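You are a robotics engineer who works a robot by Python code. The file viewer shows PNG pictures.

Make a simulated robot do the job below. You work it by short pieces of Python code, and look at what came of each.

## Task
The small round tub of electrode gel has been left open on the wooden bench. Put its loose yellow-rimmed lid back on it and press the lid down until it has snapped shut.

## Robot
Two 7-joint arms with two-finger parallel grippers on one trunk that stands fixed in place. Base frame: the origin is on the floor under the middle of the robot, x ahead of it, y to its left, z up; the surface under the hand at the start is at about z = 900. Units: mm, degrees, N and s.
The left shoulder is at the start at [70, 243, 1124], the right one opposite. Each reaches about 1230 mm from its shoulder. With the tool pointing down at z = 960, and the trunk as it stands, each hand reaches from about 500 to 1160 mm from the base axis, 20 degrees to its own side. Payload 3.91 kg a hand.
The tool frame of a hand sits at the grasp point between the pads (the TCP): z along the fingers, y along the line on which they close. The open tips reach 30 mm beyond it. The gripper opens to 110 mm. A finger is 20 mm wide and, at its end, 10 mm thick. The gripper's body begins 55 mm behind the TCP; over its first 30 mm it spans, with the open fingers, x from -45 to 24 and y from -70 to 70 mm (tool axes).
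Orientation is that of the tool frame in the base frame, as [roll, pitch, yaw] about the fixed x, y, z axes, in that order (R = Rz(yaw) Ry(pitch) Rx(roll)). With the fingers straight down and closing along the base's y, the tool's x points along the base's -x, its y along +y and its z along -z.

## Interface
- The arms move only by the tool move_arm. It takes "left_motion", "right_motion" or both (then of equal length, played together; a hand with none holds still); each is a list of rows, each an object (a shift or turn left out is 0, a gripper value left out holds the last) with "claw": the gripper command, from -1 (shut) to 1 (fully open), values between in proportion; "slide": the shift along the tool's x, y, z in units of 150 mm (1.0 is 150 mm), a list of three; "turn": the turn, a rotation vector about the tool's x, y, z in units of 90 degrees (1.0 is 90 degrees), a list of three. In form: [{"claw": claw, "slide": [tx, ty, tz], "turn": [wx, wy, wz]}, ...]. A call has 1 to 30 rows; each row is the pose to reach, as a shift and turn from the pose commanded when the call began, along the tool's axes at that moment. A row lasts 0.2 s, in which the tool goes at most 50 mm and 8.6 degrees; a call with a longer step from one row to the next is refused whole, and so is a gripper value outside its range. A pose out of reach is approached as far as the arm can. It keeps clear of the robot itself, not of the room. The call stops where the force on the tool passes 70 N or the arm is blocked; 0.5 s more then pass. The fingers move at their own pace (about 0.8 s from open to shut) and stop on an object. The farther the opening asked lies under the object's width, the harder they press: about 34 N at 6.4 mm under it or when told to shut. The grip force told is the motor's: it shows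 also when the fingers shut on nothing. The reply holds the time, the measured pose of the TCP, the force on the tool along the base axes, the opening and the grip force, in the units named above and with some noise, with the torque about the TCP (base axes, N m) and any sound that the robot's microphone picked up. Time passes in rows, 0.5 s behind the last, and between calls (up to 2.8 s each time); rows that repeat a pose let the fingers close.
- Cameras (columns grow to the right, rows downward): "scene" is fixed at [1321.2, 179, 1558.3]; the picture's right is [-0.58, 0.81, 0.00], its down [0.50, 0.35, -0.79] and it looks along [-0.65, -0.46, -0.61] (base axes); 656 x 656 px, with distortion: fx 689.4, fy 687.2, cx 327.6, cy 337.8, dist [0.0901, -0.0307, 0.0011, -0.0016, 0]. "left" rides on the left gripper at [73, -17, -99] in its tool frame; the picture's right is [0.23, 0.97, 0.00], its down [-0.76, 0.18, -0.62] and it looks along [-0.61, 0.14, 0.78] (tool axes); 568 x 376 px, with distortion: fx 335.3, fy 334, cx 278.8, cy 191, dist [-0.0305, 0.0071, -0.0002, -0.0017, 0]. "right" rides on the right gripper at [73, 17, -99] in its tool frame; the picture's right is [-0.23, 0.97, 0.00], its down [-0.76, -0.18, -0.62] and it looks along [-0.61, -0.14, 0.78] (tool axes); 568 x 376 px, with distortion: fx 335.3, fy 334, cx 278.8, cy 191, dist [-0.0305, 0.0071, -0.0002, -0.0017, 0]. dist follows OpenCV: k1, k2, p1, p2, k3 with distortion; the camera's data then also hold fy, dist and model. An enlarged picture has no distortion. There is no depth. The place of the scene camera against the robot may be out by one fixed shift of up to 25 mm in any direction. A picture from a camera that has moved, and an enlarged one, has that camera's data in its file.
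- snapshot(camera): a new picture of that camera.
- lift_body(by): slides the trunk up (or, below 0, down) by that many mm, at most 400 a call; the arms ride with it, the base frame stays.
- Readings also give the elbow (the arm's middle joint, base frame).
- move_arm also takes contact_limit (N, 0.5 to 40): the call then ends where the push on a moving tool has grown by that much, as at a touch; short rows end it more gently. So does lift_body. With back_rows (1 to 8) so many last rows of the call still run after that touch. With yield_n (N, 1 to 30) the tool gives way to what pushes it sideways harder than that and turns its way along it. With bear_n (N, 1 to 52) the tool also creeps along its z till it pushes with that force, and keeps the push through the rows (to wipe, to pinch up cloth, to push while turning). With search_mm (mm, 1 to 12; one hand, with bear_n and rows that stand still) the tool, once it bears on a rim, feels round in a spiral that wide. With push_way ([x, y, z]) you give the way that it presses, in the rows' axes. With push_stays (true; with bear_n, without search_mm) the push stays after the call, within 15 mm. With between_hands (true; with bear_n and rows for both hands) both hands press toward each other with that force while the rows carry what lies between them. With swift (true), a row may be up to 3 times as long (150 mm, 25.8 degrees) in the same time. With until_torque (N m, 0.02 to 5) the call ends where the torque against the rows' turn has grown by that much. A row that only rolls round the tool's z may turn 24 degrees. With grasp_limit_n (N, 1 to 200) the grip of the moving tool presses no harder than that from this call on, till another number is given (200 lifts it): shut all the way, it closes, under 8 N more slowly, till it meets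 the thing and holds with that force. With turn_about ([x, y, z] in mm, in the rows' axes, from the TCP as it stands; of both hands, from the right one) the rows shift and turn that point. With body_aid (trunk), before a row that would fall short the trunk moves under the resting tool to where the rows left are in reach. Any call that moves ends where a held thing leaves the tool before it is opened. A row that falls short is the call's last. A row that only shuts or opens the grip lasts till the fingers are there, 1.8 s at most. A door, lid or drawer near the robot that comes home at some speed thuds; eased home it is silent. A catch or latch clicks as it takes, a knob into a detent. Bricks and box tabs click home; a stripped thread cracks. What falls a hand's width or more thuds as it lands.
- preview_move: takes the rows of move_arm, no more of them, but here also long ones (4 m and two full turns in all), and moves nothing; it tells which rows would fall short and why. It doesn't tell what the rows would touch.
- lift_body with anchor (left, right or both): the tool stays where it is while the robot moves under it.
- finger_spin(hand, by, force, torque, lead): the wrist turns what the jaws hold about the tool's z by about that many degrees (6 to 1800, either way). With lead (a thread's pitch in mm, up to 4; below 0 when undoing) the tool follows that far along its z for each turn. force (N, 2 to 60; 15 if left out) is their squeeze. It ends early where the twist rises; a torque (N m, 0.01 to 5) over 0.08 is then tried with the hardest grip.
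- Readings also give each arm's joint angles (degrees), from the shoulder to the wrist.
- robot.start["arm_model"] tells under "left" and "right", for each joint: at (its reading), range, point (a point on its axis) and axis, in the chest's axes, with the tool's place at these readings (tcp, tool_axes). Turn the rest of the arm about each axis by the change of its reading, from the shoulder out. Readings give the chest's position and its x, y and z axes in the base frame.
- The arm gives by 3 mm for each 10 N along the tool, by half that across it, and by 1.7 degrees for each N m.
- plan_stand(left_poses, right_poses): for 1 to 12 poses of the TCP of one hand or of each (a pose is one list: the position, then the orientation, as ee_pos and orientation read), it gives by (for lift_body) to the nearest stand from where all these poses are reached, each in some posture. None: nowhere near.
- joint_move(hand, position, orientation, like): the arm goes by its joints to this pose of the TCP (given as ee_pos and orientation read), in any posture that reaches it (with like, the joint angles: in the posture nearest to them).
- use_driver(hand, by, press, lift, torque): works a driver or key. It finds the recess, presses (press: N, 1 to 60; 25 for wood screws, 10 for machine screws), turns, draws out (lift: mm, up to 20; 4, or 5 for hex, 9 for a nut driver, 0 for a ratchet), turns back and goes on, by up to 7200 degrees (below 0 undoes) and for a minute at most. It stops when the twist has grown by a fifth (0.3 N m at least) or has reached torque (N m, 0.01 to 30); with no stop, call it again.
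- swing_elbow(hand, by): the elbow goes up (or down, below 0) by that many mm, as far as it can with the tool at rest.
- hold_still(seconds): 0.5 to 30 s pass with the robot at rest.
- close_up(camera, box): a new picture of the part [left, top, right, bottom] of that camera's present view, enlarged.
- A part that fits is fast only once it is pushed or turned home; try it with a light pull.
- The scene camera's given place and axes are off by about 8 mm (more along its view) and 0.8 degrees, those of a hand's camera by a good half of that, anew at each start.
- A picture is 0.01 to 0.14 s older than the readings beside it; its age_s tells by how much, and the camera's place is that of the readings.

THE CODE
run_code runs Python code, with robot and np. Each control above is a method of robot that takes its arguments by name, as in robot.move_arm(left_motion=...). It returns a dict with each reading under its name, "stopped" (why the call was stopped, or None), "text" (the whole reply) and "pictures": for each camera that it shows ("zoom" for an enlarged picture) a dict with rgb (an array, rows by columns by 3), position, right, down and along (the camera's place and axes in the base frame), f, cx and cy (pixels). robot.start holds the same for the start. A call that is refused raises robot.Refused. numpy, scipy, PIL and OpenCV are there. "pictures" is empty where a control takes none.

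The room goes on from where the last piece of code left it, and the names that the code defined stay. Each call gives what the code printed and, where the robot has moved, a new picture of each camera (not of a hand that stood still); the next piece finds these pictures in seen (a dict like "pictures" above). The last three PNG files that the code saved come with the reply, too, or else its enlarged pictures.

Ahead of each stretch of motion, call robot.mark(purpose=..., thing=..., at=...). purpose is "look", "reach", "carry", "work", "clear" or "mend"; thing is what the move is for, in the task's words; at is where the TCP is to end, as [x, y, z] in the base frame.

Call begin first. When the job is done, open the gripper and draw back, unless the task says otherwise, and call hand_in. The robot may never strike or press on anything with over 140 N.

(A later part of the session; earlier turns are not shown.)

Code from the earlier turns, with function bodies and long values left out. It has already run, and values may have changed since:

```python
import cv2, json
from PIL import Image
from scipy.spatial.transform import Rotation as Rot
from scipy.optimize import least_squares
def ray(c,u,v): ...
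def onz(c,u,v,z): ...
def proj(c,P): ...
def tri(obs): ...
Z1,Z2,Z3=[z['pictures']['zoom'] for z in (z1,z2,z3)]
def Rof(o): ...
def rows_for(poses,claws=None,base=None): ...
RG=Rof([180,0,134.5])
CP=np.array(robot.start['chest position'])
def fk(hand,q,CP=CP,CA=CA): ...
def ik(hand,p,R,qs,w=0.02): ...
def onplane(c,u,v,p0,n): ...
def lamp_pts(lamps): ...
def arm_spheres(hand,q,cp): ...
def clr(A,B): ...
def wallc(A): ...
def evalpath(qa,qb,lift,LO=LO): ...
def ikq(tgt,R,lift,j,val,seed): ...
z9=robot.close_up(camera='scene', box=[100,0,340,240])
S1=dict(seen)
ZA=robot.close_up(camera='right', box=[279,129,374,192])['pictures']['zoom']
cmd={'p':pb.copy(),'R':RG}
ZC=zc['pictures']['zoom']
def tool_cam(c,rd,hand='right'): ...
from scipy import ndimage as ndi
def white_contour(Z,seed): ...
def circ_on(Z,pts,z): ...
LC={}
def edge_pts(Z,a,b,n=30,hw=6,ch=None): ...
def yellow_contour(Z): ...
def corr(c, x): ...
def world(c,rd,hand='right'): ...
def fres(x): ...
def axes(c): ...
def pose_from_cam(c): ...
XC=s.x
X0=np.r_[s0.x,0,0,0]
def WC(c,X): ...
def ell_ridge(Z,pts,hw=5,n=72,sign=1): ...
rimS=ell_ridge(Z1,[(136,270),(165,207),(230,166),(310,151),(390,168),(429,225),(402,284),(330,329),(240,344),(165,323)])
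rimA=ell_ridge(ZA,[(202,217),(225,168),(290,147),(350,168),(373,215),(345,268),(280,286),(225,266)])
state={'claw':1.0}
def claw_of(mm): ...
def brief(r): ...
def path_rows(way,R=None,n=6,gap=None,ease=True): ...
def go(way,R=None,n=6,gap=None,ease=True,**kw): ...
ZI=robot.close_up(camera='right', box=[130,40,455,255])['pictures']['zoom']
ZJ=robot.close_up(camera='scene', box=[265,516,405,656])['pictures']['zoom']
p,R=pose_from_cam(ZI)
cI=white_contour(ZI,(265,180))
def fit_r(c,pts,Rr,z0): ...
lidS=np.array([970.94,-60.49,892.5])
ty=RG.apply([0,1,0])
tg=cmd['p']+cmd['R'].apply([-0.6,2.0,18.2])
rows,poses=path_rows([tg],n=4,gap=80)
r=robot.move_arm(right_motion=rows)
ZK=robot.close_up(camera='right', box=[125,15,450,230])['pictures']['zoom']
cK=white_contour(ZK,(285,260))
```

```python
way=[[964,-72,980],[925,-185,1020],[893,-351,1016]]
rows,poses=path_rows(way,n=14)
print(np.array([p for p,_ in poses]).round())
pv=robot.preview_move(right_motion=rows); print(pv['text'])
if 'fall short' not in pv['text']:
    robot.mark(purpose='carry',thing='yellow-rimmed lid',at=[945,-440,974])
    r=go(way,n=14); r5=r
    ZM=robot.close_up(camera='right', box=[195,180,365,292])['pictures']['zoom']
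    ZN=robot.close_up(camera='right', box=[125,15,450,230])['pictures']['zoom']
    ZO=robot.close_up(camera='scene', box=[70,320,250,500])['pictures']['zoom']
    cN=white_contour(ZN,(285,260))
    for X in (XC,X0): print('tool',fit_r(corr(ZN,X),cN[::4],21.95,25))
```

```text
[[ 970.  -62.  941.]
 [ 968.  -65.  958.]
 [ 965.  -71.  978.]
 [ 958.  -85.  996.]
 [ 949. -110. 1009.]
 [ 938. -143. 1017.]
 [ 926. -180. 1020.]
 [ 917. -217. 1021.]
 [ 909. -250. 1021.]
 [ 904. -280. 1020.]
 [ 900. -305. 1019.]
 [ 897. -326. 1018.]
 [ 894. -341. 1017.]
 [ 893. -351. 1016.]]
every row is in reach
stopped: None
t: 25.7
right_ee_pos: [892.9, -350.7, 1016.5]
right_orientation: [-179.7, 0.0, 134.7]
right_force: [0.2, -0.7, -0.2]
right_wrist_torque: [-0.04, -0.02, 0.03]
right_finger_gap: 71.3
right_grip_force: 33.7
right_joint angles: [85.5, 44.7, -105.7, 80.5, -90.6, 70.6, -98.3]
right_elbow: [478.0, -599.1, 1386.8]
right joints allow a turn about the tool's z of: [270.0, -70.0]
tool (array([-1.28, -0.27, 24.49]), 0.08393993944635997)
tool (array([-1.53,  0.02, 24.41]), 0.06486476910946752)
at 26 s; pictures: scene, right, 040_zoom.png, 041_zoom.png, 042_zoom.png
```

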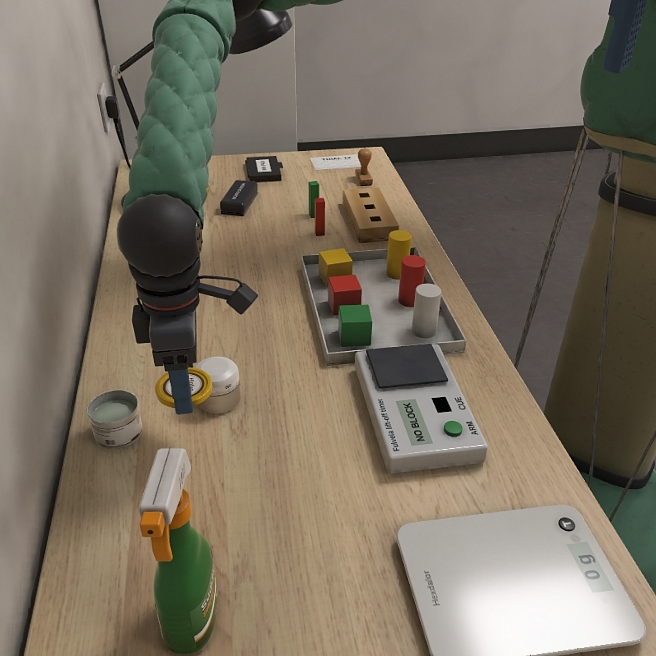

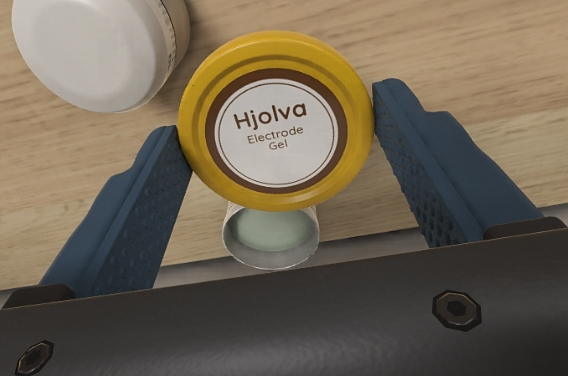

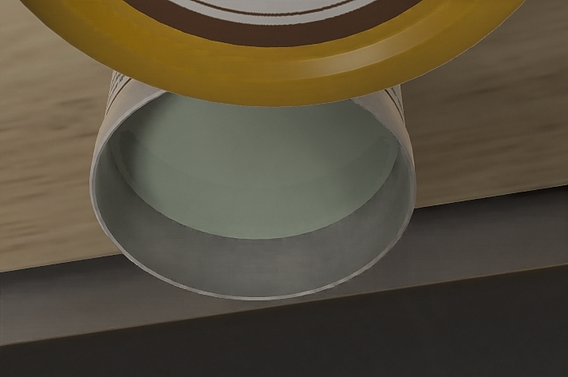

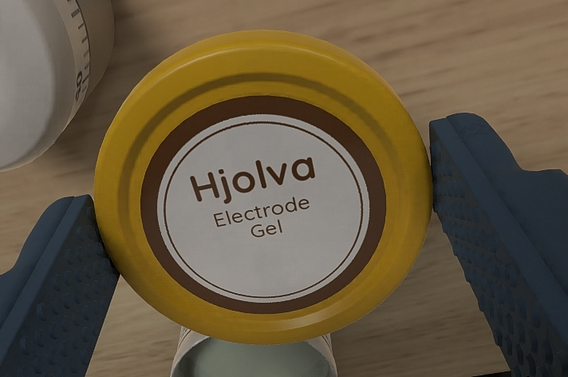

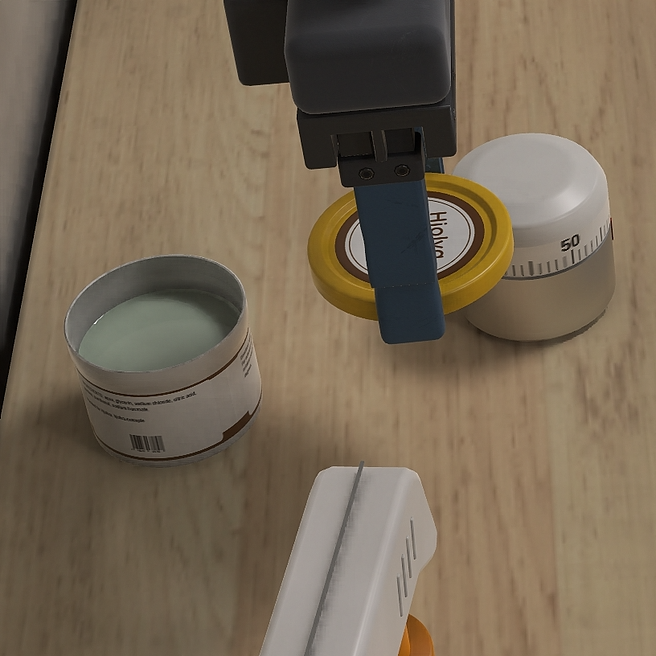

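```python
rimM=ell_ridge(ZM,[(93,185),(107,135),(160,93),(390,133),(414,195),(385,255),(330,287),(260,298),(180,285),(118,245)],hw=5,n=90)
rimM=rimM[(rimM[:,1]>125)|((rimM[:,0]<150)&(rimM[:,1]>100))]
ZP=robot.close_up(camera='scene', box=[128,332,238,442])['pictures']['zoom']
def label_edge(Z,c3,Rr,cam,n=90,hw=6,Rm=None):
    # outer edge of the white label, searched round its predicted place
    t=np.linspace(0,2*np.pi,n,endpoint=False); ring=np.c_[np.cos(t),np.sin(t),0*t]
    A=proj(cam,c3+ring*Rr);B=proj(cam,c3+ring*(Rr+1)); im=Z['rgb'].astype(float); out=[]; ts=np.arange(-hw,hw+.01,.25)
    for a,b in zip(A,B):
        nn=(b-a)/np.linalg.norm(b-a); co=[a[1]+ts*nn[1],a[0]+ts*nn[0]]
        pr=np.array([ndi.map_coordinates(im[...,k],co,order=1) for k in range(3)])
        g=ndi.gaussian_filter1d(pr[2],3,order=1,mode='nearest')
        pk=[i for i in range(6,len(ts)-12) if g[i]<-4 and g[i]<=g[i-1] and g[i]<=g[i+1]]
        if pk and pr[0,pk[-1]+12]>pr[2,pk[-1]+12]+12: out.append(a+nn*ts[pk[-1]])
    return np.array(out)
c0=onz(ZO,410,237,975); 
lp=label_edge(ZP,c0,21.95,ZP,hw=11); print(len(lp),fit_r(ZP,lp,21.95,975))
def sub(Z,cam,pts,z0):
    c,_=fit_r(cam,pts[::4],21.95,z0); return label_edge(Z,c,21.95,cam,hw=6)
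E={'sT':sub(Z2,Z2,LC['scene'][1],892),'r2':sub(ZC,WC(ZC,XC),LC['right2'][1],905),'r3':sub(ZI,WC(ZI,XC),cI,905),'h':sub(ZN,corr(ZN,XC),cN,25)}
print({k:len(v) for k,v in E.items()})
def rays(c,pts):
    D=c['along'][None]+((pts[:,0]-c['cx'])/c['f'])[:,None]*c['right']+((pts[:,1]-c['cy'])/c['f'])[:,None]*c['down']; return D
def cres(c,pts,C,Rr):
    D=rays(c,pts); P=c['position']+D*((C[2]-c['position'][2])/D[:,2])[:,None]
    return np.linalg.norm(P[:,:2]-C[:2],axis=1)-Rr
def SC(c,x):
    d=dict(c);Q=Rot.from_rotvec(x[3:6],degrees=True);d['position']=c['position']+x[:3]
    for k in ('right','down','along'): d[k]=Q.apply(c[k])
    return d
def poseN(c,e):
    p,R=pose_from_cam(c); return p+e[:3],Rot.from_rotvec(e[3:],degrees=True)*R
def WN(c,X,e):
    p,R=poseN(c,e); d=corr(c,X); d['position']=p+R.apply(d['position'])
    for k in ('right','down','along'): d[k]=R.apply(d[k])
    return d
def wgt(v,sig): return v/sig*np.sqrt(4/len(v))
def bres(w,extra=None):
    X=w[:6];XS=w[6:12];L=w[12:15];Lh=w[15:18];T=w[18:21];rl,rt=w[21:23];e=w[23:].reshape(-1,6)
    o=[wgt(fres(X),0.12),X[3:]/0.5,XS[:3]/15,XS[3:]/0.7,(e/np.array([.8,.8,.6,.12,.12,.12])).ravel()]
    o+=[wgt(cres(SC(Z2,XS),E['sT'],L,rl),.1),wgt(cres(WN(ZC,X,e[0]),E['r2'],L,rl),.1),wgt(cres(WN(ZI,X,e[1]),E['r3'],L,rl),.1),wgt(cres(corr(ZN,X),E['h'],Lh,rl),.1)]
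    p,R=poseN(ZM,e[2]); o+=[wgt(cres(SC(ZP,XS),lp,p+R.apply(Lh),rl),.2)]
    o+=[wgt(cres(SC(Z1,XS),rimS,T,rt),.25),wgt(cres(WN(ZM,X,e[2]),rimM,T,rt),.25),wgt(cres(WN(ZA,X,e[3]),rimA,T,rt),.5)]
    p,R=poseN(ZK,e[4]); o+=[np.array([((p+R.apply(Lh))[2]-L[2])/.3])]
    if extra: o+=extra(X,XS,Lh,T,rl,rt,e)
    return np.concatenate(o)
w0=np.r_[XC,0,0,12,0,0,0,968,-62,905.5,-1.3,0,24.5,945,-440,946,22,31.3,np.zeros(30)]
s=least_squares(bres,w0,x_scale='jac'); W=s.x; sd=np.sqrt(np.diag(np.linalg.inv(s.jac.T@s.jac)))
for n,a,b in (('hand',0,6),('scene',6,12),('lid',12,15),('held',15,18),('tub',18,21),('radii',21,23)): print(n,W[a:b],sd[a:b])
print(W[23:].reshape(-1,6),2*s.cost)
for X in (XC,X0,W[:6]): print(fit_r(WC(ZM,X),rimM,W[22],946),[ (onz(WC(ZM,X),u,v,898)-W[18:21])@RG.apply([1,0,0]) for u,v in ((10,270),(560,186))])
print(pose_from_cam(ZM)[0],cmd['p'])
Z9=z9['pictures']['zoom']; LO2=[]
for a in (110,125,140):
    dv=np.array([np.cos(np.radians(a)),np.sin(np.radians(a)),0]); n=np.array([-dv[1],dv[0],0]); c=SC(Z9,W[6:12]); b=onz(c,168,540,915)
    O=np.array([np.r_[onplane(c,u,v,b,n),rr] for u,v,rr in ((440,105,66),(420,55,58),(400,0,40),(380,-50,35))]); LO2.append(O)
    qn=np.array(r['right_joint angles']); out=[]
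    for q3 in (-106,-98,-90):
        q,_=ikq(np.array([940,-436,972]),RG,300,2,q3,qn); out.append((fk('right',q,CP+[0,0,300])[2][3].round(),round(clr(arm_spheres('right',q,CP+[0,0,300]),O))))
    print(a,O[0].round(),O[-1].round(),round(clr(arm_spheres('right',qn,CP+[0,0,300]),O)),out)
```

```text
57 (array([ 894.28, -347.73,  979.91]), 0.12321374798191338)
{'sT': 90, 'r2': 90, 'r3': 90, 'h': 90}
hand [-16.32  -3.45  16.97  -0.19   0.29  -0.51] [0.26 0.39 0.34 0.12 0.14 0.14]
scene [ 3.34  1.63  6.   -0.16  0.76  0.41] [3.52 2.88 3.59 0.2  0.27 0.22]
lid [968.41 -62.46 905.99] [0.63 0.56 0.76]
held [-1.38 -0.22 24.34] [0.27 0.15 0.53]
tub [ 941.85 -438.2   946.41] [0.85 1.2  0.97]
radii [22.04 31.34] [0.08 0.13]
[[-0.32 -0.32  0.33 -0.02  0.01 -0.  ]
 [ 0.38  0.16  0.2   0.   -0.01 -0.  ]
 [-0.1  -0.07 -0.07 -0.01 -0.   -0.  ]
 [ 0.03  0.21  0.01  0.04 -0.01  0.03]
 [-0.   -0.   -0.49  0.    0.    0.  ]] 20.118123149611034
(array([ 941.36, -437.36,  945.64]), 0.2516403082752667) [np.float64(-60.4500372468352), np.float64(-59.8662059624089)]
(array([ 941.24, -438.27,  947.45]), 0.20380146137710745) [np.float64(-63.90968552772455), np.float64(-64.10000007453552)]
(array([ 941.72, -437.69,  946.83]), 0.21057203103874955) [np.float64(-63.140518698213135), np.float64(-62.54247410400671)]
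[ 892.26 -350.6  1016.34] [ 893. -351. 1016.]
110 [ 348. -668. 1250.   66.] [ 360. -700. 1338.   35.] 59 [(array([ 495., -571., 1348.]), 68), (array([ 487., -575., 1324.]), 51), (array([ 480., -576., 1300.]), 37)]
125 [ 301. -709. 1235.   66.] [ 320. -737. 1329.   35.] 114 [(array([ 495., -571., 1348.]), 126), (array([ 487., -575., 1324.]), 112), (array([ 480., -576., 1300.]), 99)]
140 [ 256. -748. 1220.   66.] [ 283. -771. 1320.   35.] 168 [(array([ 495., -571., 1348.]), 181), (array([ 487., -575., 1324.]), 168), (array([ 480., -576., 1300.]), 158)]
at 26 s; pictures: 044_zoom.png
```

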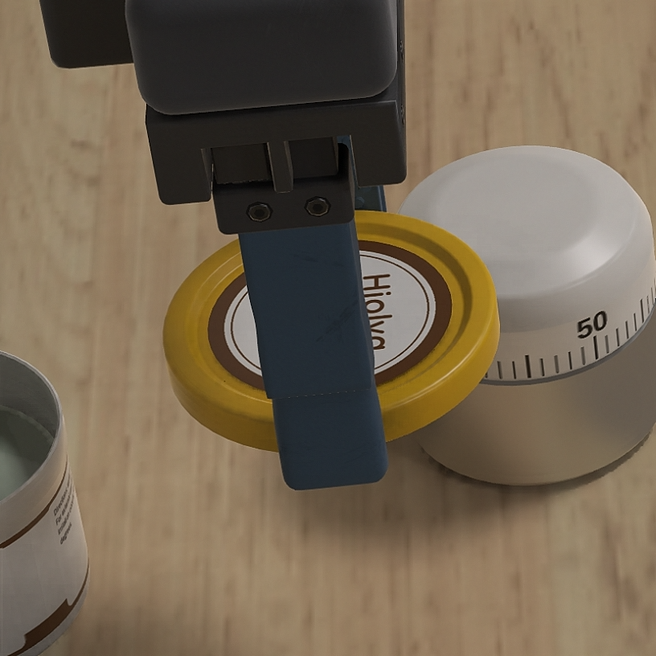

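```python
T=W[18:21].copy();Lh=W[15:18].copy()
tg=T-RG.apply([Lh[0],Lh[1],0])+[0.7,0,0]; tg[2]=998
robot.mark(purpose='carry',thing='yellow-rimmed lid',at=[tg[0],tg[1],973])
r=go([[tg[0]-14,tg[1]+25,1008],tg],n=6); r6=r
ZQ=robot.close_up(camera='right', box=[125,0,450,215])['pictures']['zoom']
ZR=robot.close_up(camera='scene', box=[56,345,166,455])['pictures']['zoom']
ZS=robot.close_up(camera='right', box=[185,0,355,112])['pictures']['zoom']
print(pose_from_cam(ZQ)[0],pose_from_cam(ZQ)[1].as_euler('xyz',degrees=True),cmd['p'])
```

```text
stopped: None
t: 27.4
right_ee_pos: [942.0, -438.1, 998.8]
right_orientation: [-179.7, -0.1, 134.7]
right_force: [0.6, -1.2, -0.8]
right_wrist_torque: [-0.02, -0.01, 0.01]
right_finger_gap: 71.3
right_grip_force: 33.7
right_joint angles: [83.8, 43.5, -105.4, 67.2, -86.9, 69.7, -110.9]
right_elbow: [482.4, -589.5, 1371.3]
right joints allow a turn about the tool's z of: [280.0, -60.0]
[ 941.85 -436.    997.22] [-179.88    0.07  134.66] [ 941.74 -437.07  998.  ]
at 27 s; pictures: scene, right, 046_zoom.png, 047_zoom.png, 048_zoom.png
```

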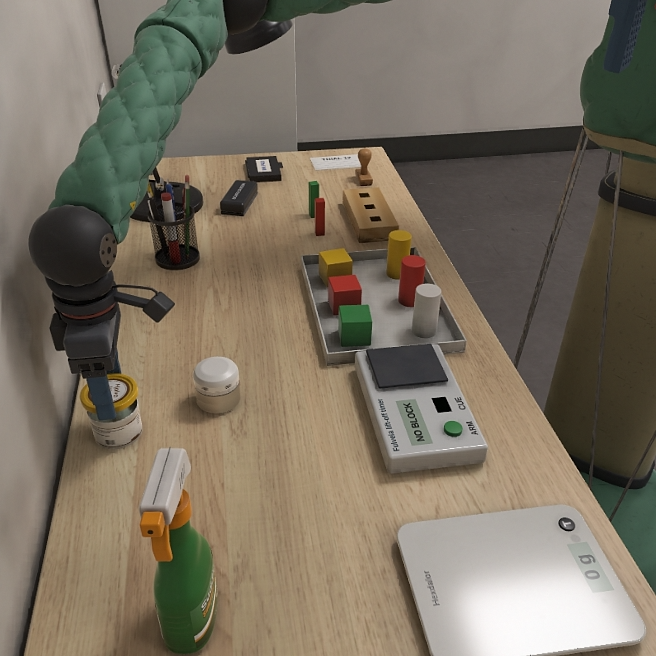

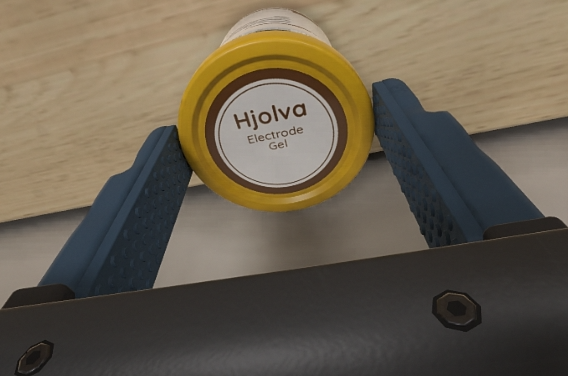

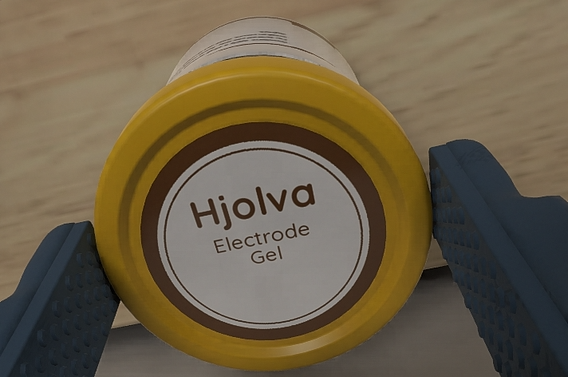

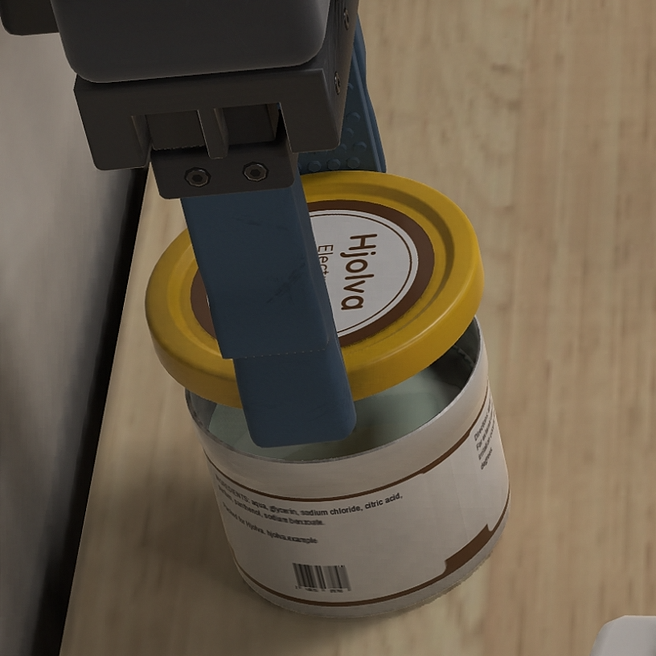

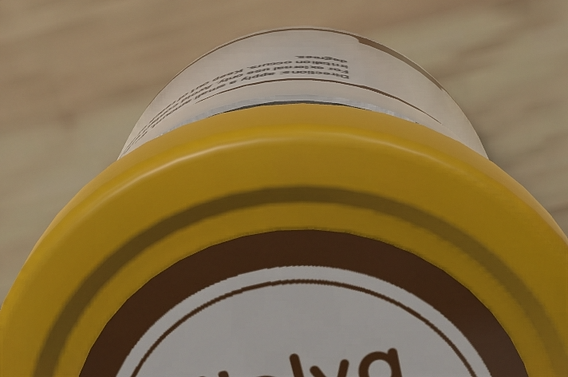

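```python
X=W[:6];XS=W[6:12]
p,R=pose_from_cam(ZQ)
lr=label_edge(ZR,p+R.apply(Lh),W[21],SC(ZR,XS),hw=10); print(len(lr))
rimQ=np.array([(215,114),(250,106),(290,101),(330,101),(370,108),(400,117)],float)
g=ZS['rgb'].astype(float).mean(2)
rq=[]
for u in range(225,400,12):
    v0=np.interp(u,rimQ[:,0],rimQ[:,1]); vs=np.arange(v0-5,v0+3,.25); pr=ndi.map_coordinates(g,[vs,0*vs+u],order=1)
    rq.append((u,vs[np.argmin(ndi.gaussian_filter1d(pr,3,order=1,mode='nearest'))]-2.5))
rq=np.array(rq)
def extra(X,XS,Lh,T,rl,rt,e):
    p,R=poseN(ZQ,e[5])
    return [wgt(cres(SC(ZR,XS),lr,p+R.apply(Lh),rl),.15),wgt(cres(WN(ZS,X,e[5]),rq,T,rt),.25)]
s=least_squares(bres,np.r_[W,np.zeros(6)],x_scale='jac',kwargs={'extra':extra}); W2=s.x
for n,a,b in (('hand',0,6),('scene',6,12),('held',15,18),('tub',18,21),('radii',21,23)): print(n,W2[a:b])
p,R=poseN(ZQ,W2[-6:]); off=W2[18:21]-(p+R.apply(W2[15:18])); print('tub - label',off,'tool axes',RG.inv().apply(off),W2[-6:],2*s.cost)
# tub's foot outline in the hand camera as a check along the closing line
foot=np.array([(135,128),(160,94),(200,59),(245,37),(300,27),(350,33),(400,56),(440,88),(470,124)],float)
cw=WN(ZS,W2[:6],W2[-6:]); print('foot',circ_on(cw,foot[1:-1],900), RG.inv().apply(np.r_[circ_on(cw,foot[1:-1],900)[0][:2]-W2[18:20],0]))
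def overlay(Z,cam,circs,name):
    im=cv2.resize(np.ascontiguousarray(Z['rgb']),None,fx=1.5,fy=1.5); t=np.linspace(0,2*np.pi,90); ring=np.c_[np.cos(t),np.sin(t),0*t]
    for C,Rr,col in circs:
        for u,v in proj(cam,C+ring*Rr): cv2.circle(im,(int(round(u*1.5+.25)),int(round(v*1.5+.25))),1,col,-1)
    Image.fromarray(im).save(name)
T2=W2[18:21]; cs=[(T2,W2[22],(255,0,0)),(T2-[0,0,46.5],W2[22]+.3,(0,0,255)),(p+R.apply(W2[15:18]),W2[21],(0,255,0))]
overlay(ZS,cw,cs,'o1.png'); overlay(ZR,SC(ZR,W2[6:12]),cs,'o2.png')
```

```text
45
hand [-16.27  -3.57  16.98  -0.22   0.27  -0.55]
scene [ 3.96  1.21  5.52 -0.16  0.8   0.36]
held [-1.39 -0.24 24.36]
tub [ 941.9  -437.72  946.77]
radii [22.05 31.31]
tub - label [ -0.65  -0.32 -25.99] tool axes [ 0.23 -0.69 25.99] [-0.08 -0.18 -0.1  -0.    0.01 -0.  ] 21.638036855811023
foot (array([ 941.8 , -437.16,   29.94]), 0.061045707412064325) [0.47 0.32 0.  ]
at 27 s; pictures: o1.png, o2.png
```

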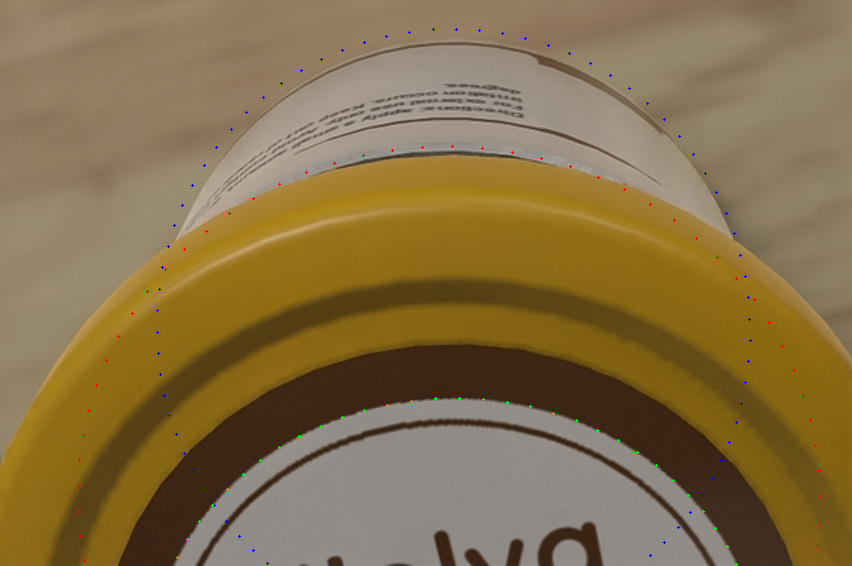

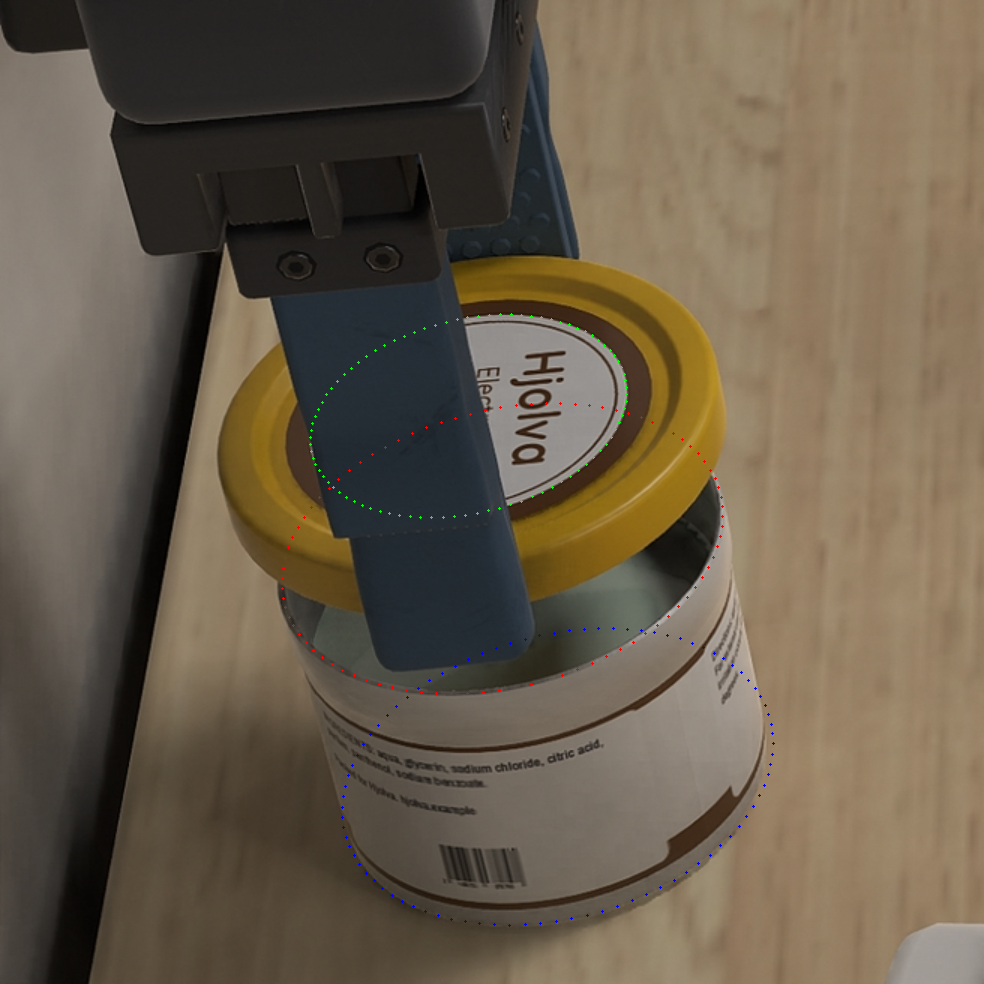

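```python
b=cmd['p']+np.array([-0.6,-0.1,0])
poses=[(b-[0,0,d],RG) for d in (5,10,14,17,19,21,22.5,24,25.5,27,28.5)]
robot.mark(purpose='carry',thing='yellow-rimmed lid',at=[b[0],b[1],974])
r=robot.move_arm(right_motion=rows_for(poses),contact_limit=5); brief(r); r7=r
if r['stopped'] is None: cmd['p']=poses[-1][0]
else: cmd['p']=np.r_[b[:2],r['right_ee_pos'][2]]
def check_lid(hand=True,zguess=949):
    out={}
    Zs=robot.close_up(camera='scene', box=[60,360,170,470])['pictures']['zoom']; c=SC(Zs,W2[6:12])
    if hand:
        Zh=robot.close_up(camera='right', box=[125,15,450,230])['pictures']['zoom']
        ch=corr(Zh,W2[:6]); e=sub(Zh,ch,white_contour(Zh,(285,260)),25); L,_=fit_r(ch,e,W2[21],25); p,R=pose_from_cam(Zh)
        print('in tool',L,_,'tcp',p,R.as_euler('xyz',degrees=True),'label - rim',p+R.apply(L)-T2); out['h']=Zh; zguess=(p+R.apply(L))[2]
    e=label_edge(Zs,np.r_[T2[:2],zguess],W2[21],c,hw=10)
    if len(e)>10:
        s=least_squares(lambda x:cres(c,e,T2+RG.apply([x[0],0,-x[1]]),W2[21]),[0,2],loss='soft_l1',f_scale=.2); print('scene: side offset, label over rim',s.x,len(e),np.std(s.fun))
    out['s']=Zs; return out
k1=check_lid()
```

```text
stopped: stopped in row 11 (right hand): the force on the tool changed by as much as was asked; the commanded pose now lies on the row's line, as far along as the tool got
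t: 30.1
right_ee_pos: [940.4, -436.8, 973.5]
right_orientation: [-179.7, 0.0, 134.7]
right_force: [1.0, -0.7, 1.1]
right_wrist_torque: [-0.02, 0.01, 0.02]
right_finger_gap: 71.3
right_grip_force: 34.2
right_joint angles: [82.2, 43.0, -105.4, 66.1, -87.3, 68.4, -111.2]
right_elbow: [484.2, -584.6, 1354.4]
right joints allow a turn about the tool's z of: [280.0, -50.0]
stopped in row 11 (right hand): the force on the tool changed by as much as was asked; the commanded pose now lies on the row's line, as far along as the tool got
in tool [-1.35 -0.23 24.27] 0.03049400428019262 tcp [ 940.53 -435.66  975.61] [-179.79    0.04  134.68] label - rim [-0.63  0.87  4.57]
scene: side offset, label over rim [0.98 3.78] 45 0.0477552868435046
at 30 s; pictures: scene, right, 051_zoom.png, 052_zoom.png
```

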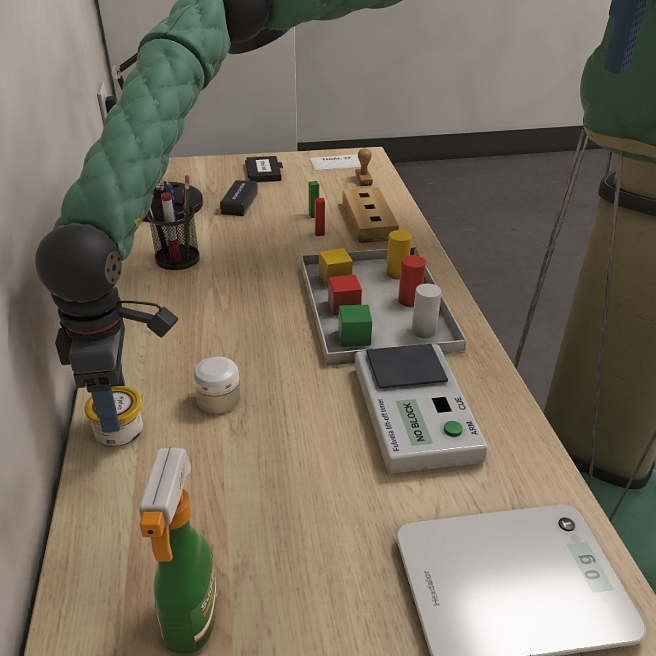

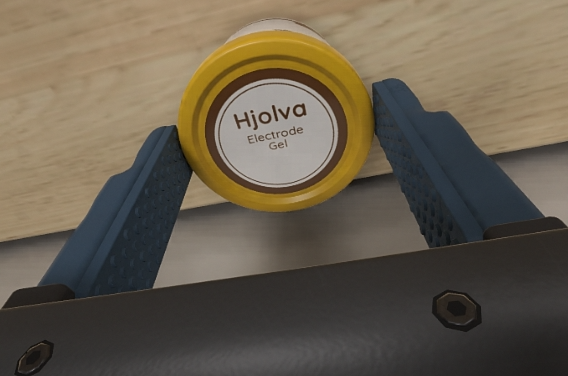

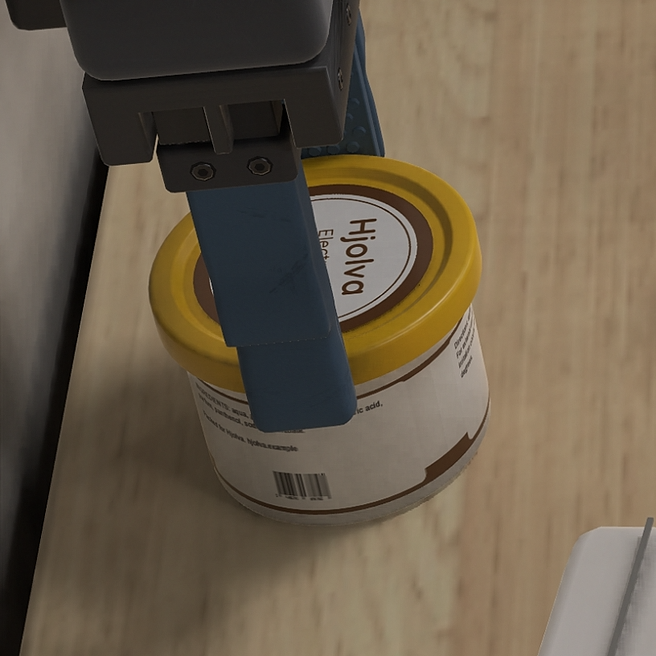

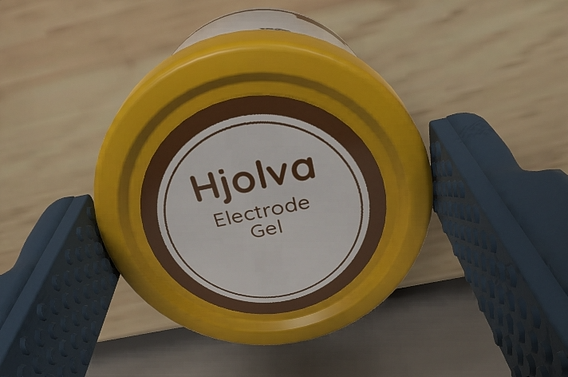

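```python
b=cmd['p']+RG.apply([-0.6,0,0])
poses=[(b-[0,0,d],RG) for d in (1.5,3,4.5,6,7.5,9,10.5,12,13,13,13,13)]
robot.mark(purpose='work',thing='yellow-rimmed lid',at=[b[0],b[1],970])
r=robot.move_arm(right_motion=rows_for(poses)); brief(r); r8=r
if r['stopped'] is None: cmd['p']=poses[-1][0]
k2=check_lid()
```

```text
stopped: None
t: 32.5
right_ee_pos: [942.7, -436.6, 974.1]
right_orientation: [-179.6, 0.0, 134.7]
right_force: [-4.7, -3.2, 26.8]
right_mean force: [-5.46, -2.95, 26.15]
right_wrist_torque: [-0.14, 0.19, 0.01]
right_finger_gap: 71.3
right_grip_force: 33.9
right_joint angles: [81.7, 42.3, -105.1, 64.6, -87.0, 68.5, -112.0]
right_elbow: [484.4, -580.8, 1353.0]
right joints allow a turn about the tool's z of: [280.0, -50.0]
heard: snap
in tool [-1.35 -0.25 24.26] 0.027178155899894106 tcp [ 941.49 -436.82  973.02] [-179.73    0.11  134.54] label - rim [ 0.31 -0.35  1.99]
scene: side offset, label over rim [0.14 2.12] 45 0.051064189889379004
at 33 s; pictures: scene, 055_zoom.png, 056_zoom.png
```

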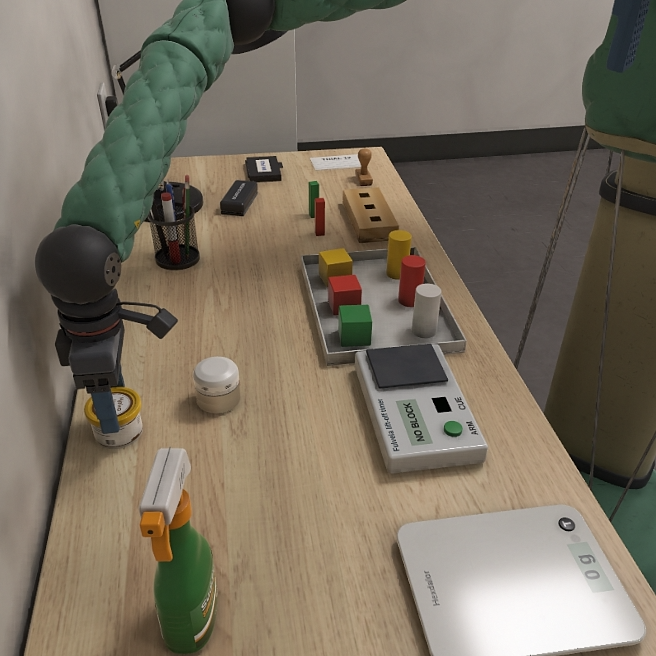

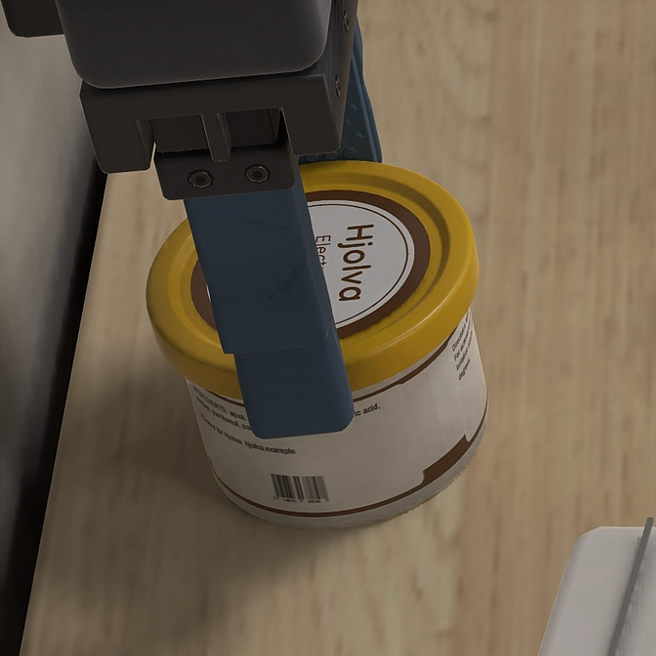

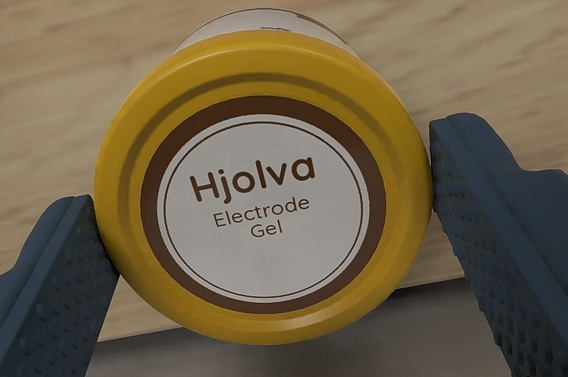

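```python
tg=np.r_[cmd['p'][:2]+[0.3,0],979.0]
robot.mark(purpose='work',thing='yellow-rimmed lid',at=tg.tolist())
r=go([tg],n=5); r9=r
k3=check_lid()
# shift of the tub's barcode in the scene camera and of the tub in the hand camera
def shift(A,B,box):
    l,t,rr,bb=box; m=cv2.matchTemplate(np.ascontiguousarray(B['rgb']),np.ascontiguousarray(A['rgb'][t:bb,l:rr]),cv2.TM_CCOEFF_NORMED); _,v,_,loc=cv2.minMaxLoc(m); return loc[0]-l,loc[1]-t,round(v,2)
print('barcode',shift(k2['s'],k3['s'],(262,465,340,512)),'lid text',shift(k2['s'],k3['s'],(335,215,400,305)))
```

```text
stopped: None
t: 34.0
right_ee_pos: [940.6, -438.5, 980.6]
right_orientation: [-179.7, -0.1, 134.7]
right_force: [-0.4, -1.4, -0.8]
right_wrist_torque: [0.01, 0.06, 0.0]
right_finger_gap: 71.3
right_grip_force: 34.2
right_joint angles: [82.3, 43.1, -105.0, 66.1, -87.3, 68.9, -111.3]
right_elbow: [482.7, -586.1, 1359.8]
right joints allow a turn about the tool's z of: [280.0, -50.0]
in tool [-1.35 -0.23 24.26] 0.029561791064782 tcp [ 942.57 -437.05  980.17] [-179.83   -0.06  134.59] label - rim [ 1.38 -0.48  9.14]
scene: side offset, label over rim [-0.34  8.76] 46 0.055189585046132916
barcode (-7, -21, 0.96) lid text (-7, -23, 0.92)
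at 34 s; pictures: scene, right, 059_zoom.png, 060_zoom.png
```

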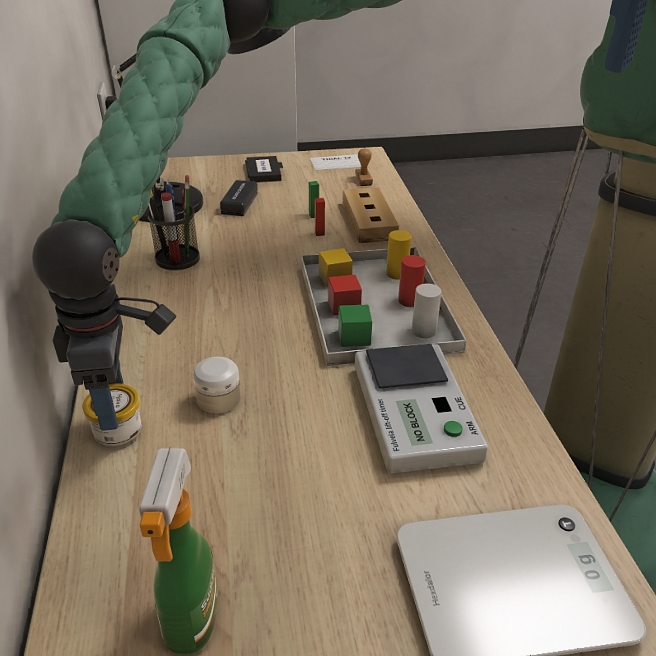

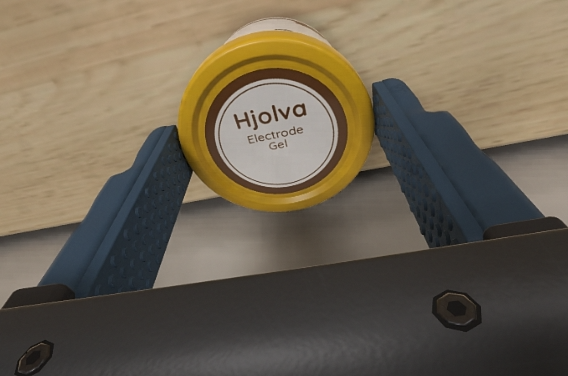

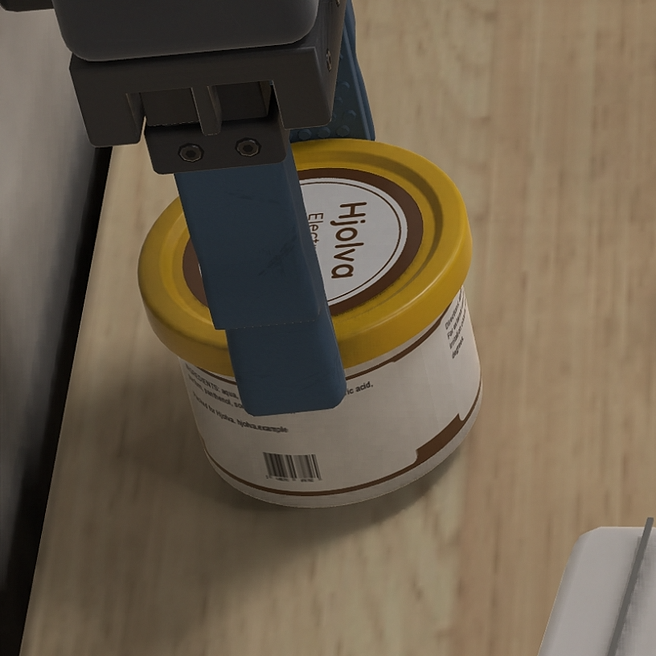

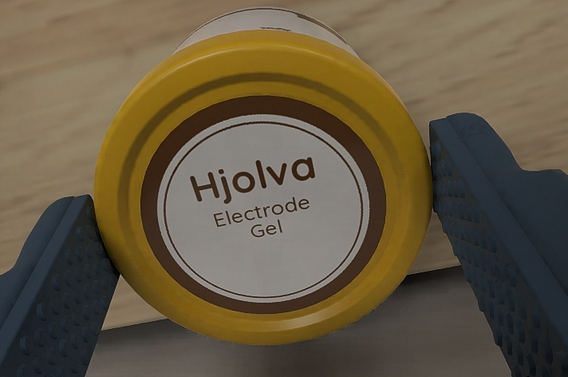

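```python
def subshift(A,B,box):
    l,t,rr,bb=box; m=cv2.matchTemplate(np.ascontiguousarray(B['rgb']),np.ascontiguousarray(A['rgb'][t:bb,l:rr]),cv2.TM_CCOEFF_NORMED); _,v,_,(x,y)=cv2.minMaxLoc(m)
    dx=(m[y,x-1]-m[y,x+1])/(2*(m[y,x-1]-2*m[y,x]+m[y,x+1])); dy=(m[y-1,x]-m[y+1,x])/(2*(m[y-1,x]-2*m[y,x]+m[y+1,x]))
    return np.array([x+dx-l,y+dy-t])
c=SC(k2['s'],W2[6:12])
def oncyl(c,u,v,Rr=31.5):
    p,d=ray(c,u,v); a=d[:2]@d[:2]; o=p[:2]-T2[:2]; bq=o@d[:2]; t=(-bq-np.sqrt(max(0,bq*bq-a*(o@o-Rr*Rr))))/a; return p+d*t
Pl=onz(c,367,260,948.8); sl=subshift(k2['s'],k3['s'],(335,215,400,305))
mv=least_squares(lambda x:(proj(c,Pl+RG.apply([x[0],0,-x[1]]))-proj(c,Pl))[0]-sl,[0,6]).x; print('lid moved',mv)
for n,bx in (('barcode',(262,465,340,512)),('left text',(197,392,240,440)),('mid text',(352,392,400,425)),('right text',(450,325,474,385)),('tab',(415,440,472,488))):
    P=oncyl(c,(bx[0]+bx[2])/2,(bx[1]+bx[3])/2); print(n,'seen',subshift(k2['s'],k3['s'],bx),'rigid',(proj(c,P+RG.apply([mv[0],0,-mv[1]]))-proj(c,P))[0])
ims=[cv2.resize(np.ascontiguousarray(k['s']['rgb'][130:550,120:510]),None,fx=1.4,fy=1.4,interpolation=cv2.INTER_CUBIC) for k in (k1,k2,k3)]
Image.fromarray(np.clip(np.hstack(ims)*1.6,0,255).astype(np.uint8)).save('cmp.png')
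ims=[cv2.resize(np.ascontiguousarray(k['h']['rgb'][0:70,160:370]),None,fx=4,fy=4,interpolation=cv2.INTER_CUBIC) for k in (k1,k2,k3)]
Image.fromarray(np.vstack(ims)).save('cmp2.png')
```

```text
lid moved [-0.41  6.7 ]
barcode seen [ -7.33 -21.02] rigid [ -7.48 -21.64]
left text seen [ -8.07 -21.92] rigid [ -7.91 -22.13]
mid text seen [ -7.38 -22.13] rigid [ -7.2  -22.18]
right text seen [ -6.96 -21.4 ] rigid [ -6.66 -21.95]
tab seen [ -6.54 -20.67] rigid [ -6.72 -21.39]
at 34 s; pictures: cmp.png, cmp2.png
```

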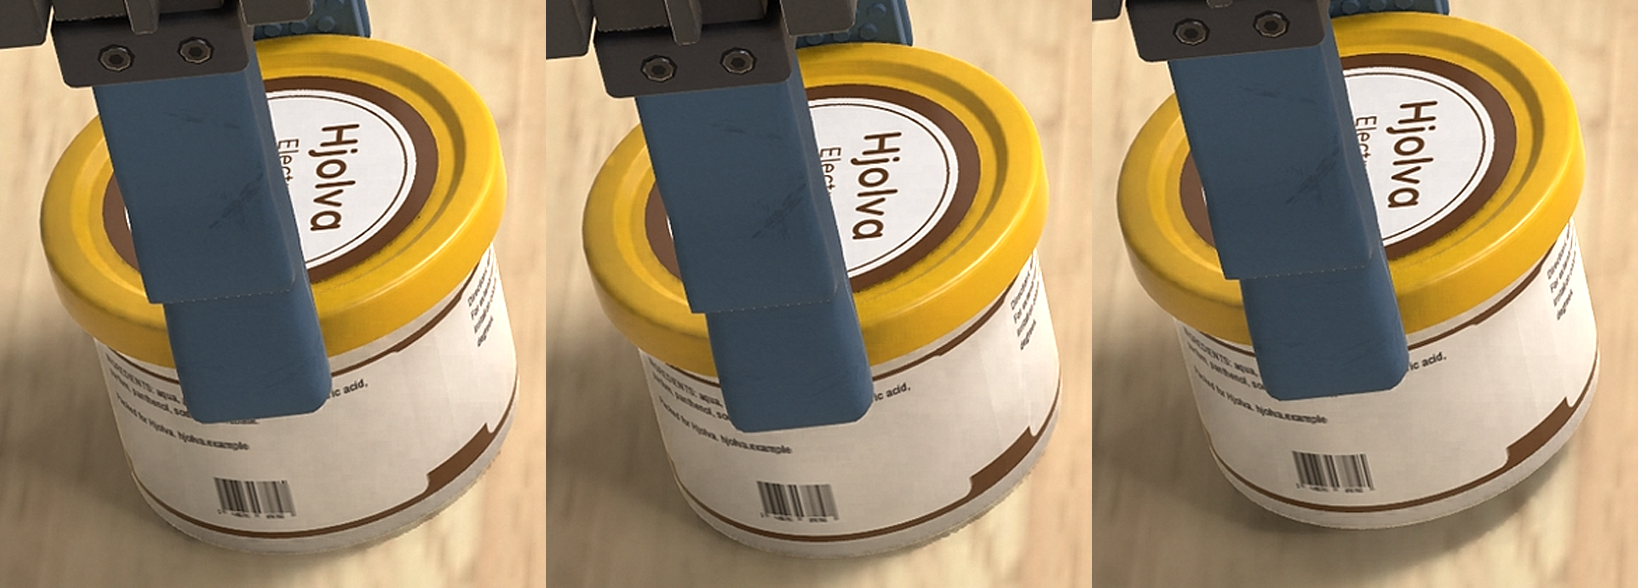

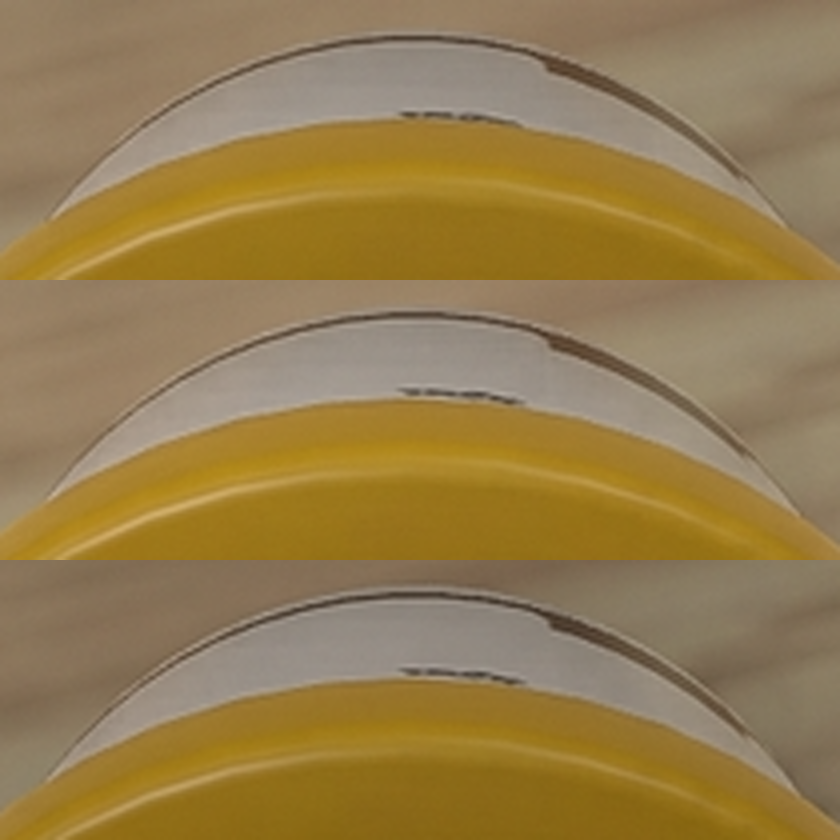

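```python
tg=cmd['p']-[0,0,8.0]
robot.mark(purpose='carry',thing='tub of electrode gel',at=tg.tolist())
r=go([tg],n=3)
if r['stopped'] is None and (r['right_force'][2]>0.3 or r['right_ee_pos'][2]<974.5):
    robot.mark(purpose='clear',thing='yellow-rimmed lid',at=[885,-365,1075])
    rows,poses=path_rows([[tg[0]-3,tg[1]+3,1005],[885,-365,1075]],n=7)
    rows=[{'claw':claw_of(96)}]+[dict(x,claw=1.0) for x in rows]
    r=robot.move_arm(right_motion=rows); brief(r); cmd['p']=poses[-1][0]; state['claw']=1.0
    k4=check_lid(hand=False)
    robot.close_up(camera='right', box=[190,100,400,240])
    fin=robot.snapshot(camera='scene')['pictures']['scene']
    Image.fromarray(np.hstack([S1['scene']['rgb'],fin['rgb']])).save('ba.png')
    Image.fromarray(k4['s']['rgb']).save('tub.png')
```

```text
stopped: None
t: 35.1
right_ee_pos: [942.5, -436.4, 973.2]
right_orientation: [-179.7, 0.0, 134.7]
right_force: [-0.7, 0.8, 2.6]
right_wrist_torque: [0.01, 0.04, -0.01]
right_finger_gap: 71.3
right_grip_force: 34.0
right_joint angles: [81.9, 42.9, -105.0, 65.8, -87.4, 68.5, -111.4]
right_elbow: [483.6, -583.8, 1354.6]
right joints allow a turn about the tool's z of: [280.0, -50.0]
stopped: None
t: 37.6
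right_ee_pos: [885.8, -365.5, 1076.3]
right_orientation: [-180.0, 0.0, 134.7]
right_force: [0.0, 0.6, -0.3]
right_wrist_torque: [-0.01, 0.01, -0.01]
right_finger_gap: 110.2
right_grip_force: 0.1
right_joint angles: [88.9, 47.7, -104.5, 84.0, -89.6, 74.2, -98.3]
right_elbow: [462.9, -617.7, 1410.5]
right joints allow a turn about the tool's z of: [270.0, -70.0]
scene: side offset, label over rim [0.26 2.15] 90 0.0348032535580834
at 38 s; pictures: scene, right, ba.png, tub.png
```

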